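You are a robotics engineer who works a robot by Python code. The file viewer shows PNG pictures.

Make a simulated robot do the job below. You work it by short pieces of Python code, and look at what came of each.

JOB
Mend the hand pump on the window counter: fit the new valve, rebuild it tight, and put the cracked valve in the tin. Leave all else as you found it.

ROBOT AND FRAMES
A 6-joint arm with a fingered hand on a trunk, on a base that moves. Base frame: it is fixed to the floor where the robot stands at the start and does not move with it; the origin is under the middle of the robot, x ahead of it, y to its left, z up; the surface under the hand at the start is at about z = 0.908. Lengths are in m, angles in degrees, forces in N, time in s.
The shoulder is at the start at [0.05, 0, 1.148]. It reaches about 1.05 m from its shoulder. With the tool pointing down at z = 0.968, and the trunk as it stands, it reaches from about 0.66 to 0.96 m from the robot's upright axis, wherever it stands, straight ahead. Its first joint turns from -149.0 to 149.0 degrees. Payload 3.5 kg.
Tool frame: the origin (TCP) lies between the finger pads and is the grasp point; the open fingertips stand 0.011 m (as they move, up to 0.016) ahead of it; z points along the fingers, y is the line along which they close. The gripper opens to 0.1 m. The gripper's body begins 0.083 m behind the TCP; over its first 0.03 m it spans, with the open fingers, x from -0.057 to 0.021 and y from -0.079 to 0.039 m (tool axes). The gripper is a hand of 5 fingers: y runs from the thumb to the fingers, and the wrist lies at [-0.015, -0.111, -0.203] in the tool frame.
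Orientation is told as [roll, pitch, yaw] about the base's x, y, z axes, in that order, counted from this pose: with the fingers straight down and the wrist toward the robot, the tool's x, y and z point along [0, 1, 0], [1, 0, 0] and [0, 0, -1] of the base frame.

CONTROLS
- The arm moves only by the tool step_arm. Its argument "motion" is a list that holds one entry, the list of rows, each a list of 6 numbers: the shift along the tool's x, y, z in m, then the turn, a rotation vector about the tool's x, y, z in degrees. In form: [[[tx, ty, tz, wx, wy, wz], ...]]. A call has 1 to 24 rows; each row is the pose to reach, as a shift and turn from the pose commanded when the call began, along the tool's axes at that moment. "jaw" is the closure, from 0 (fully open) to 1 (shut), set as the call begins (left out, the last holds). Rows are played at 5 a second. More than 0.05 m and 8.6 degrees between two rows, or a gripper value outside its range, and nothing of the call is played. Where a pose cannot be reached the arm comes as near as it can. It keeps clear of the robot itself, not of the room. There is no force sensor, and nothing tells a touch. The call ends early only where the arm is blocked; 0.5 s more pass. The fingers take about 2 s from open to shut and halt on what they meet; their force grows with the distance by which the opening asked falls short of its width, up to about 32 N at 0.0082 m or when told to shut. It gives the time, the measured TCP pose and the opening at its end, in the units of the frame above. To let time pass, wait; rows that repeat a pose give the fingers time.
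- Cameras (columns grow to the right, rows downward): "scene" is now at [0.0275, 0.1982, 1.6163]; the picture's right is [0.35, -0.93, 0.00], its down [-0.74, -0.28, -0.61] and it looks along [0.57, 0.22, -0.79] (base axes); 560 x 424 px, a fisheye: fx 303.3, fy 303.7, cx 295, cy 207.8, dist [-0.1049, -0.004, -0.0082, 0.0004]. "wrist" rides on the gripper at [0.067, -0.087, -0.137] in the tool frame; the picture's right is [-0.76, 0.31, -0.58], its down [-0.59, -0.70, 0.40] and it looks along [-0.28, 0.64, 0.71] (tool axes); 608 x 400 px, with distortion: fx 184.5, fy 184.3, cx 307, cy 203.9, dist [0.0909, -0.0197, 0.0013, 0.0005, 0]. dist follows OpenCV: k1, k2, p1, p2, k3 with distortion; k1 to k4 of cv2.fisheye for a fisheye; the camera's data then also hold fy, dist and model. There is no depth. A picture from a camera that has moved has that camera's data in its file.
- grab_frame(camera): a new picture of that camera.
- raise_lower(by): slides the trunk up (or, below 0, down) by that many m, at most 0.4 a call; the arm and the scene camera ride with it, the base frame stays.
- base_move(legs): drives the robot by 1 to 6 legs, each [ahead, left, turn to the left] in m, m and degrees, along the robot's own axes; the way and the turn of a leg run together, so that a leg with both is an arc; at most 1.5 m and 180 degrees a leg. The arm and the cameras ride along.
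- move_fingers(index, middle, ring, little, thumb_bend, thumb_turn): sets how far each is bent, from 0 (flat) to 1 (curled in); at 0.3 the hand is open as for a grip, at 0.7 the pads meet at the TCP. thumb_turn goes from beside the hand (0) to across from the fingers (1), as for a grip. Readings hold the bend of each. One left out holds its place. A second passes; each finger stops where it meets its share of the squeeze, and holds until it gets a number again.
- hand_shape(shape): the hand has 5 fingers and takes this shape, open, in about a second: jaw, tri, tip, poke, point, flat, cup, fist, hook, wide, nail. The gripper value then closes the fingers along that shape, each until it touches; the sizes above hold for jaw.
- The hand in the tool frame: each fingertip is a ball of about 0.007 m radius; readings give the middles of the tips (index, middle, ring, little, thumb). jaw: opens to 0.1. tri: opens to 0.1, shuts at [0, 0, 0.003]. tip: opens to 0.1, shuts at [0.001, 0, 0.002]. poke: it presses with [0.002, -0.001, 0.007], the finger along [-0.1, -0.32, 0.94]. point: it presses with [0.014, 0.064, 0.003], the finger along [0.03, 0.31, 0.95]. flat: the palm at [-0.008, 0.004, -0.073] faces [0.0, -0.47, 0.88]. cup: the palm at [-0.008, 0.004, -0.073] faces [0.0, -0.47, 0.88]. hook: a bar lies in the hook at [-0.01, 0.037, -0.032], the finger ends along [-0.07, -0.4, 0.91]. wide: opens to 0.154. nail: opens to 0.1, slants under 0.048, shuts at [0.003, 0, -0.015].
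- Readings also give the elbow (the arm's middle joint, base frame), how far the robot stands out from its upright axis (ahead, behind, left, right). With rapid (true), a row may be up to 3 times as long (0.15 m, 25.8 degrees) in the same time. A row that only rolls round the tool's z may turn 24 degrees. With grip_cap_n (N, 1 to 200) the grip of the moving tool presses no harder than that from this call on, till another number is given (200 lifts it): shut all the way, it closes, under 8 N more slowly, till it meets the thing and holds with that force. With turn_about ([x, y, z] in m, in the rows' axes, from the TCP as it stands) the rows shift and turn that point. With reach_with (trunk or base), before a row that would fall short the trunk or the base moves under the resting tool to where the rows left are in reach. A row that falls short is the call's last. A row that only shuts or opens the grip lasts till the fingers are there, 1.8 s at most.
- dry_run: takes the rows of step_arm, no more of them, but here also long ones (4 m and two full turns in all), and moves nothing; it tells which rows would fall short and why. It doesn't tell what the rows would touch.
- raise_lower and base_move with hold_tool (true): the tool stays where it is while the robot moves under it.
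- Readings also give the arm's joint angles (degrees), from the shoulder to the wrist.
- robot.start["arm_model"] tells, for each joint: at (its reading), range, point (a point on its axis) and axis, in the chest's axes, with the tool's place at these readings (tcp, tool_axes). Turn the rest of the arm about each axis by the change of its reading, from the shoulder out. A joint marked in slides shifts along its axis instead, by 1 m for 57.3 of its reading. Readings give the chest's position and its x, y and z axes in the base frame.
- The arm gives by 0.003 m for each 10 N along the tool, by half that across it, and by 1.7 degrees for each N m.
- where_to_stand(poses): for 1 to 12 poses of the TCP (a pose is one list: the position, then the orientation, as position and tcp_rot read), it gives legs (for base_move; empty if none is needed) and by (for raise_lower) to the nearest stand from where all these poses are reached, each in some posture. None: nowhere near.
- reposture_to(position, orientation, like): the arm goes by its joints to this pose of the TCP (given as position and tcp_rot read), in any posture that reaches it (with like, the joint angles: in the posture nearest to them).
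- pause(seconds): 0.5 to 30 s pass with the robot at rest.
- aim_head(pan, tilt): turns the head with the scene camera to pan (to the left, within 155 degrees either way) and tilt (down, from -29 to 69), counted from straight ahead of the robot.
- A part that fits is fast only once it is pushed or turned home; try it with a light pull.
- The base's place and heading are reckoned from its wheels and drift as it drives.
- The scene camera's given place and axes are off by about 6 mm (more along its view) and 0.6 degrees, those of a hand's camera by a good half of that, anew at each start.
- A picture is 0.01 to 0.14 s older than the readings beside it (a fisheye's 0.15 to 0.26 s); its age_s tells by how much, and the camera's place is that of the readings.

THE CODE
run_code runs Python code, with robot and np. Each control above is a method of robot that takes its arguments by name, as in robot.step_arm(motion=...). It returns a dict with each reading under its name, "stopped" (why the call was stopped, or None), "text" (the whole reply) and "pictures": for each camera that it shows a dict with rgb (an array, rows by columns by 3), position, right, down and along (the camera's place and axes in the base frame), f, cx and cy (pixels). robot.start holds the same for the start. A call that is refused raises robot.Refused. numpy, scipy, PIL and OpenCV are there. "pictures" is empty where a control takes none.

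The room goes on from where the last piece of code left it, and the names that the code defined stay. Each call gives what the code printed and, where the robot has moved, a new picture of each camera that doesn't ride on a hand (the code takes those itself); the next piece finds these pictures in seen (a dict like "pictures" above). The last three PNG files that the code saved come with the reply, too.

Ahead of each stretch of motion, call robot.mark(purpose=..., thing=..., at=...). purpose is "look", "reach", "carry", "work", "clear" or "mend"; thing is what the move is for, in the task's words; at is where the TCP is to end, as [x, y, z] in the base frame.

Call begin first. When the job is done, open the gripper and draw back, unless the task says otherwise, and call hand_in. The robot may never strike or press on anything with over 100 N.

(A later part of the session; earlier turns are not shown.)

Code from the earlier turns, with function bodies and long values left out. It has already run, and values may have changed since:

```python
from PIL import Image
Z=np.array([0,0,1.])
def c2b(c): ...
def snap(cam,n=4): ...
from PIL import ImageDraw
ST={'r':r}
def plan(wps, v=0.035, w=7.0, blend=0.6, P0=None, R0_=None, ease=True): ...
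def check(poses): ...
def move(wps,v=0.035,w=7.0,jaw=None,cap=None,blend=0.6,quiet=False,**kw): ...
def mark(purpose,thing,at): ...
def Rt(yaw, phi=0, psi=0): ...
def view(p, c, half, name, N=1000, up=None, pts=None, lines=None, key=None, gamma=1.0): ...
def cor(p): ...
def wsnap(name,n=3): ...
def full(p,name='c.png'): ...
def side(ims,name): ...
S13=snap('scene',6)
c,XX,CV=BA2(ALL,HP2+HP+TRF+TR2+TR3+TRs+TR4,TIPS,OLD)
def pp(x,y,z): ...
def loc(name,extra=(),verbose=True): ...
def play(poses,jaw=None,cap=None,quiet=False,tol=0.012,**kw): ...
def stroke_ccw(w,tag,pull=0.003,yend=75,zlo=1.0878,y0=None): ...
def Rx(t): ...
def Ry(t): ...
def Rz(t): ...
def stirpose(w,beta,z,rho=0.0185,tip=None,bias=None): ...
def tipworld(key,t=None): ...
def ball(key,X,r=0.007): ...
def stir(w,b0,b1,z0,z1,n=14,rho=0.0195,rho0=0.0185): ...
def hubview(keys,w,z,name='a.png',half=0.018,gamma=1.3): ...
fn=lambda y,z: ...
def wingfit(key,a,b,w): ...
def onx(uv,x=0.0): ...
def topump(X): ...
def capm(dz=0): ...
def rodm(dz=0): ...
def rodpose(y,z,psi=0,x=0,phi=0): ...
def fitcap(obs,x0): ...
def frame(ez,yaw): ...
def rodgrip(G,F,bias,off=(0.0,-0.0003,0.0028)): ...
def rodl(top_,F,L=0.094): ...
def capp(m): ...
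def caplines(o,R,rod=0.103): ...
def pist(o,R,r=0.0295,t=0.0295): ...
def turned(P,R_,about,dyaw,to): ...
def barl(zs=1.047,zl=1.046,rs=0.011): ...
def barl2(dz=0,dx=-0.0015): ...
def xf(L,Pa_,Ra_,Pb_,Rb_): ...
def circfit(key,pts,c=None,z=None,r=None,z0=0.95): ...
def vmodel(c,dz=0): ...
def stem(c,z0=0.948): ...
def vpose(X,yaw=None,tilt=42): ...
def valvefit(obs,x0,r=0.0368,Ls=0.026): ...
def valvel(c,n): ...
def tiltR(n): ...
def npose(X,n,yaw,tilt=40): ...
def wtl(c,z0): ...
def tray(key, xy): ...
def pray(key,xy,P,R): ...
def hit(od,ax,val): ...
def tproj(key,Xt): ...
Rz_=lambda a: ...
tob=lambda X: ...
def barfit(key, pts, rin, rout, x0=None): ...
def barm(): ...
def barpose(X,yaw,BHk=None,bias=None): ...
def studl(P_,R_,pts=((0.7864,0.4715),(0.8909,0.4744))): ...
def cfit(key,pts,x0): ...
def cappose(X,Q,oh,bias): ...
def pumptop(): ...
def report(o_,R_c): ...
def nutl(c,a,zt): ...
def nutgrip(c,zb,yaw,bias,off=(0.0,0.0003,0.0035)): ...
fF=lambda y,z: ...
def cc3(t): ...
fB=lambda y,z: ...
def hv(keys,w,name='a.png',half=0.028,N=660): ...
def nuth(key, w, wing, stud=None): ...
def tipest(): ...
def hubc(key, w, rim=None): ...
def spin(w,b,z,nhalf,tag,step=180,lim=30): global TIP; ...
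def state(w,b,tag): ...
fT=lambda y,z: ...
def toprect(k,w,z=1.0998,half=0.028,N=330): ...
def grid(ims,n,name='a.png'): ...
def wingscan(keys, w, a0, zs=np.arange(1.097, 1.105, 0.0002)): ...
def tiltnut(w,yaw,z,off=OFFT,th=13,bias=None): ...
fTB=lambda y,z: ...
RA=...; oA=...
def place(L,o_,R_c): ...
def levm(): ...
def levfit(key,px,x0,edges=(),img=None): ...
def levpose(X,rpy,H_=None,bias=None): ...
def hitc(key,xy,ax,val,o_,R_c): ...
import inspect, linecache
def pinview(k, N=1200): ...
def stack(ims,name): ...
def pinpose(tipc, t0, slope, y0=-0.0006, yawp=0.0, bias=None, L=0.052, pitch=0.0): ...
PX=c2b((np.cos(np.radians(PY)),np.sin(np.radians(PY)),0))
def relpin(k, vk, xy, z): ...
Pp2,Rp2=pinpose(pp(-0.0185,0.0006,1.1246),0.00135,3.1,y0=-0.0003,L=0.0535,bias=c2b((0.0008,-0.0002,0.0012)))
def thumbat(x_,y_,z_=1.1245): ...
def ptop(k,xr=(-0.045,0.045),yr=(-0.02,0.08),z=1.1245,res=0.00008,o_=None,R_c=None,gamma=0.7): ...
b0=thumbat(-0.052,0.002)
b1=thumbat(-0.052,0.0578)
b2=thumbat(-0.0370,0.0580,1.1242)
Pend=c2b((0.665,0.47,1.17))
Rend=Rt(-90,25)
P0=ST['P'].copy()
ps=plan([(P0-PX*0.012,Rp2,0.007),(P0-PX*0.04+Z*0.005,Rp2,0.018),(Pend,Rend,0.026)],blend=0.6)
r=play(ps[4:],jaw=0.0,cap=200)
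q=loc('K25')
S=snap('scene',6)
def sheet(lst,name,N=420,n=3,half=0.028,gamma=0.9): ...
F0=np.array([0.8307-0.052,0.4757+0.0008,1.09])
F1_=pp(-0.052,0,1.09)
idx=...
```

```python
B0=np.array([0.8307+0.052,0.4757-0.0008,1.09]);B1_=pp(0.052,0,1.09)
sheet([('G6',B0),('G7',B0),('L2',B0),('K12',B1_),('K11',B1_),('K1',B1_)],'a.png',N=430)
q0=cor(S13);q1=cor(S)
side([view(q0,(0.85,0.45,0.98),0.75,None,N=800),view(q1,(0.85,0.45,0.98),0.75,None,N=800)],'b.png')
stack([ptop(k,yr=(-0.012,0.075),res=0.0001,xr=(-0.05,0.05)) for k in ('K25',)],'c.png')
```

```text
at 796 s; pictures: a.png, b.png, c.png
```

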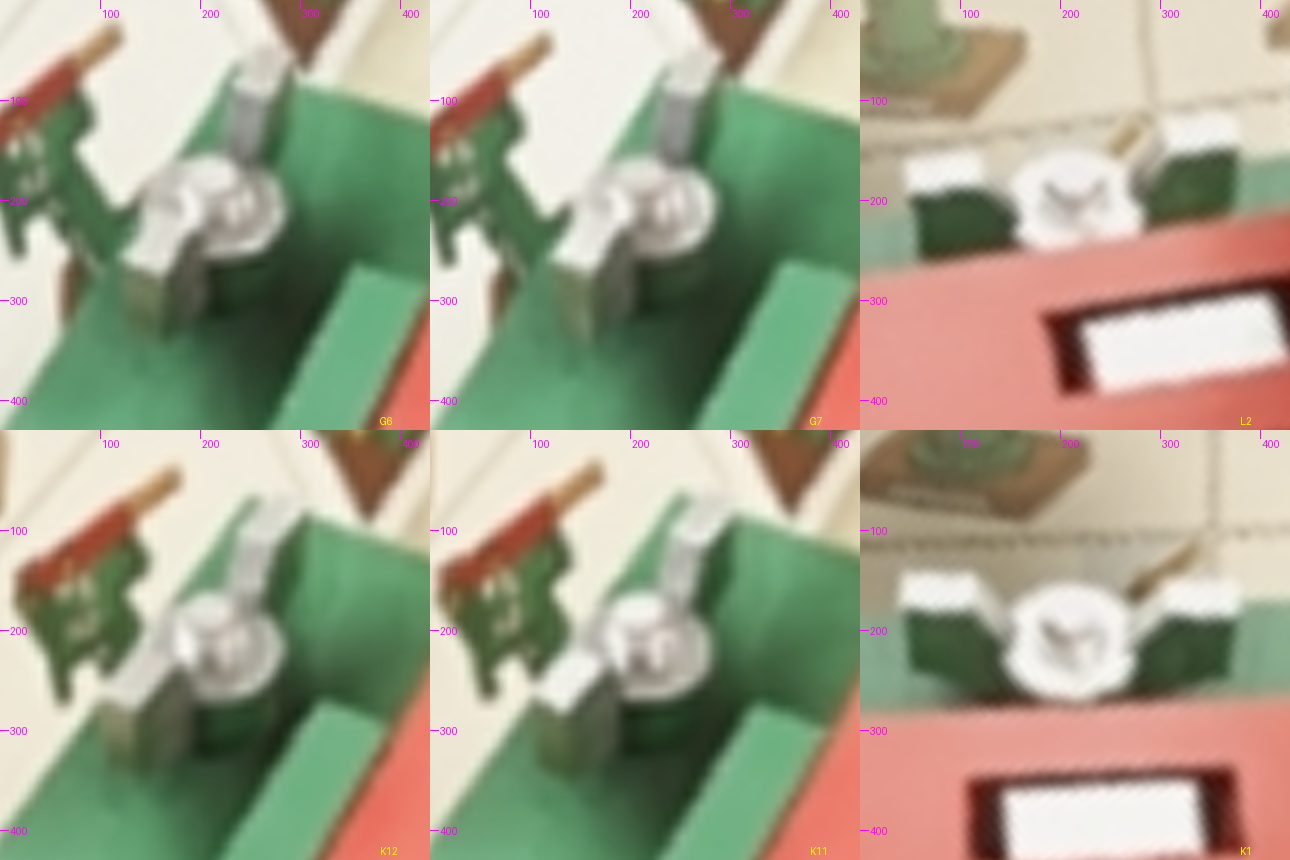

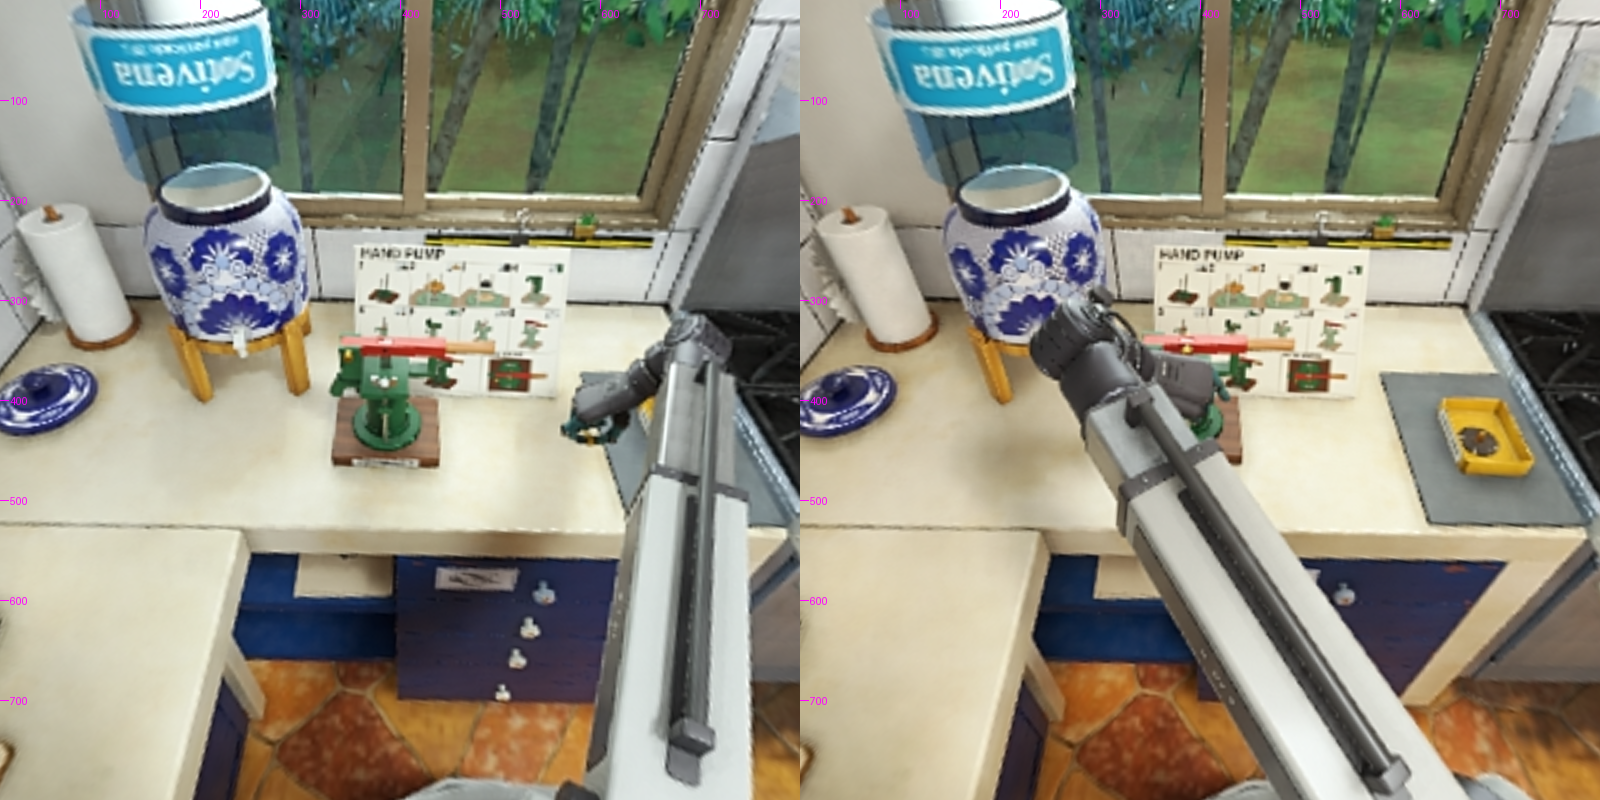

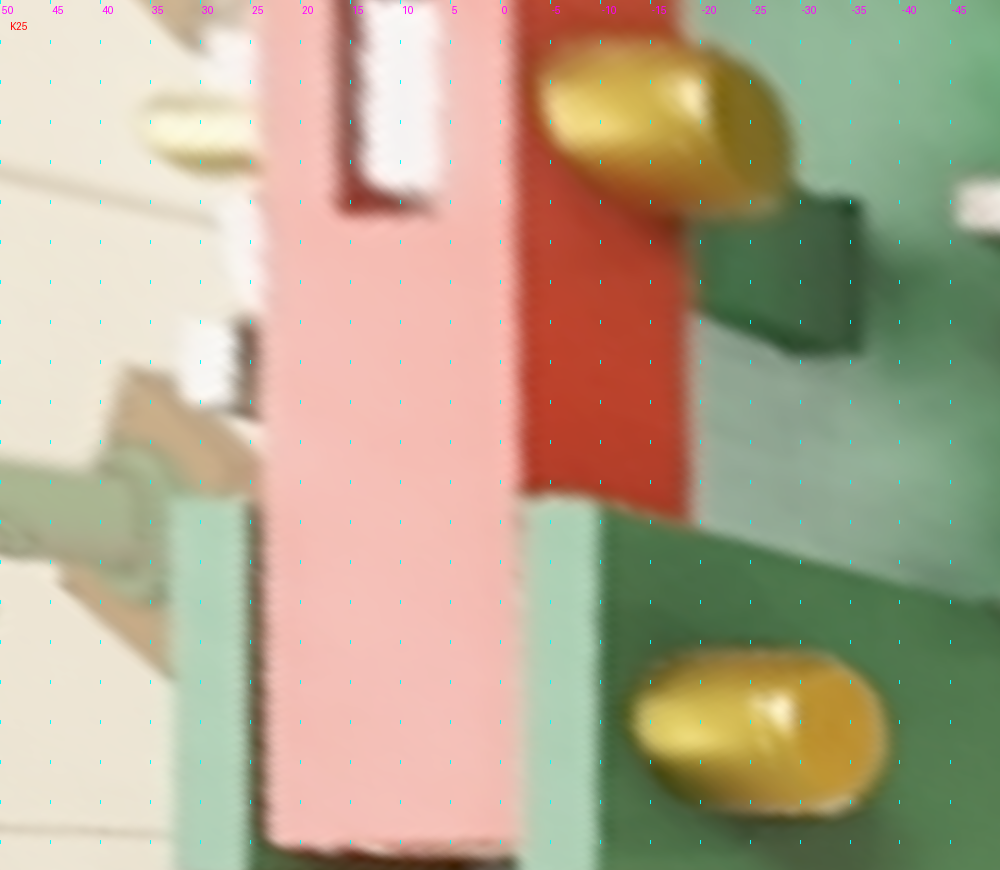

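Request:
hand_in()

```text
Handed in.
```

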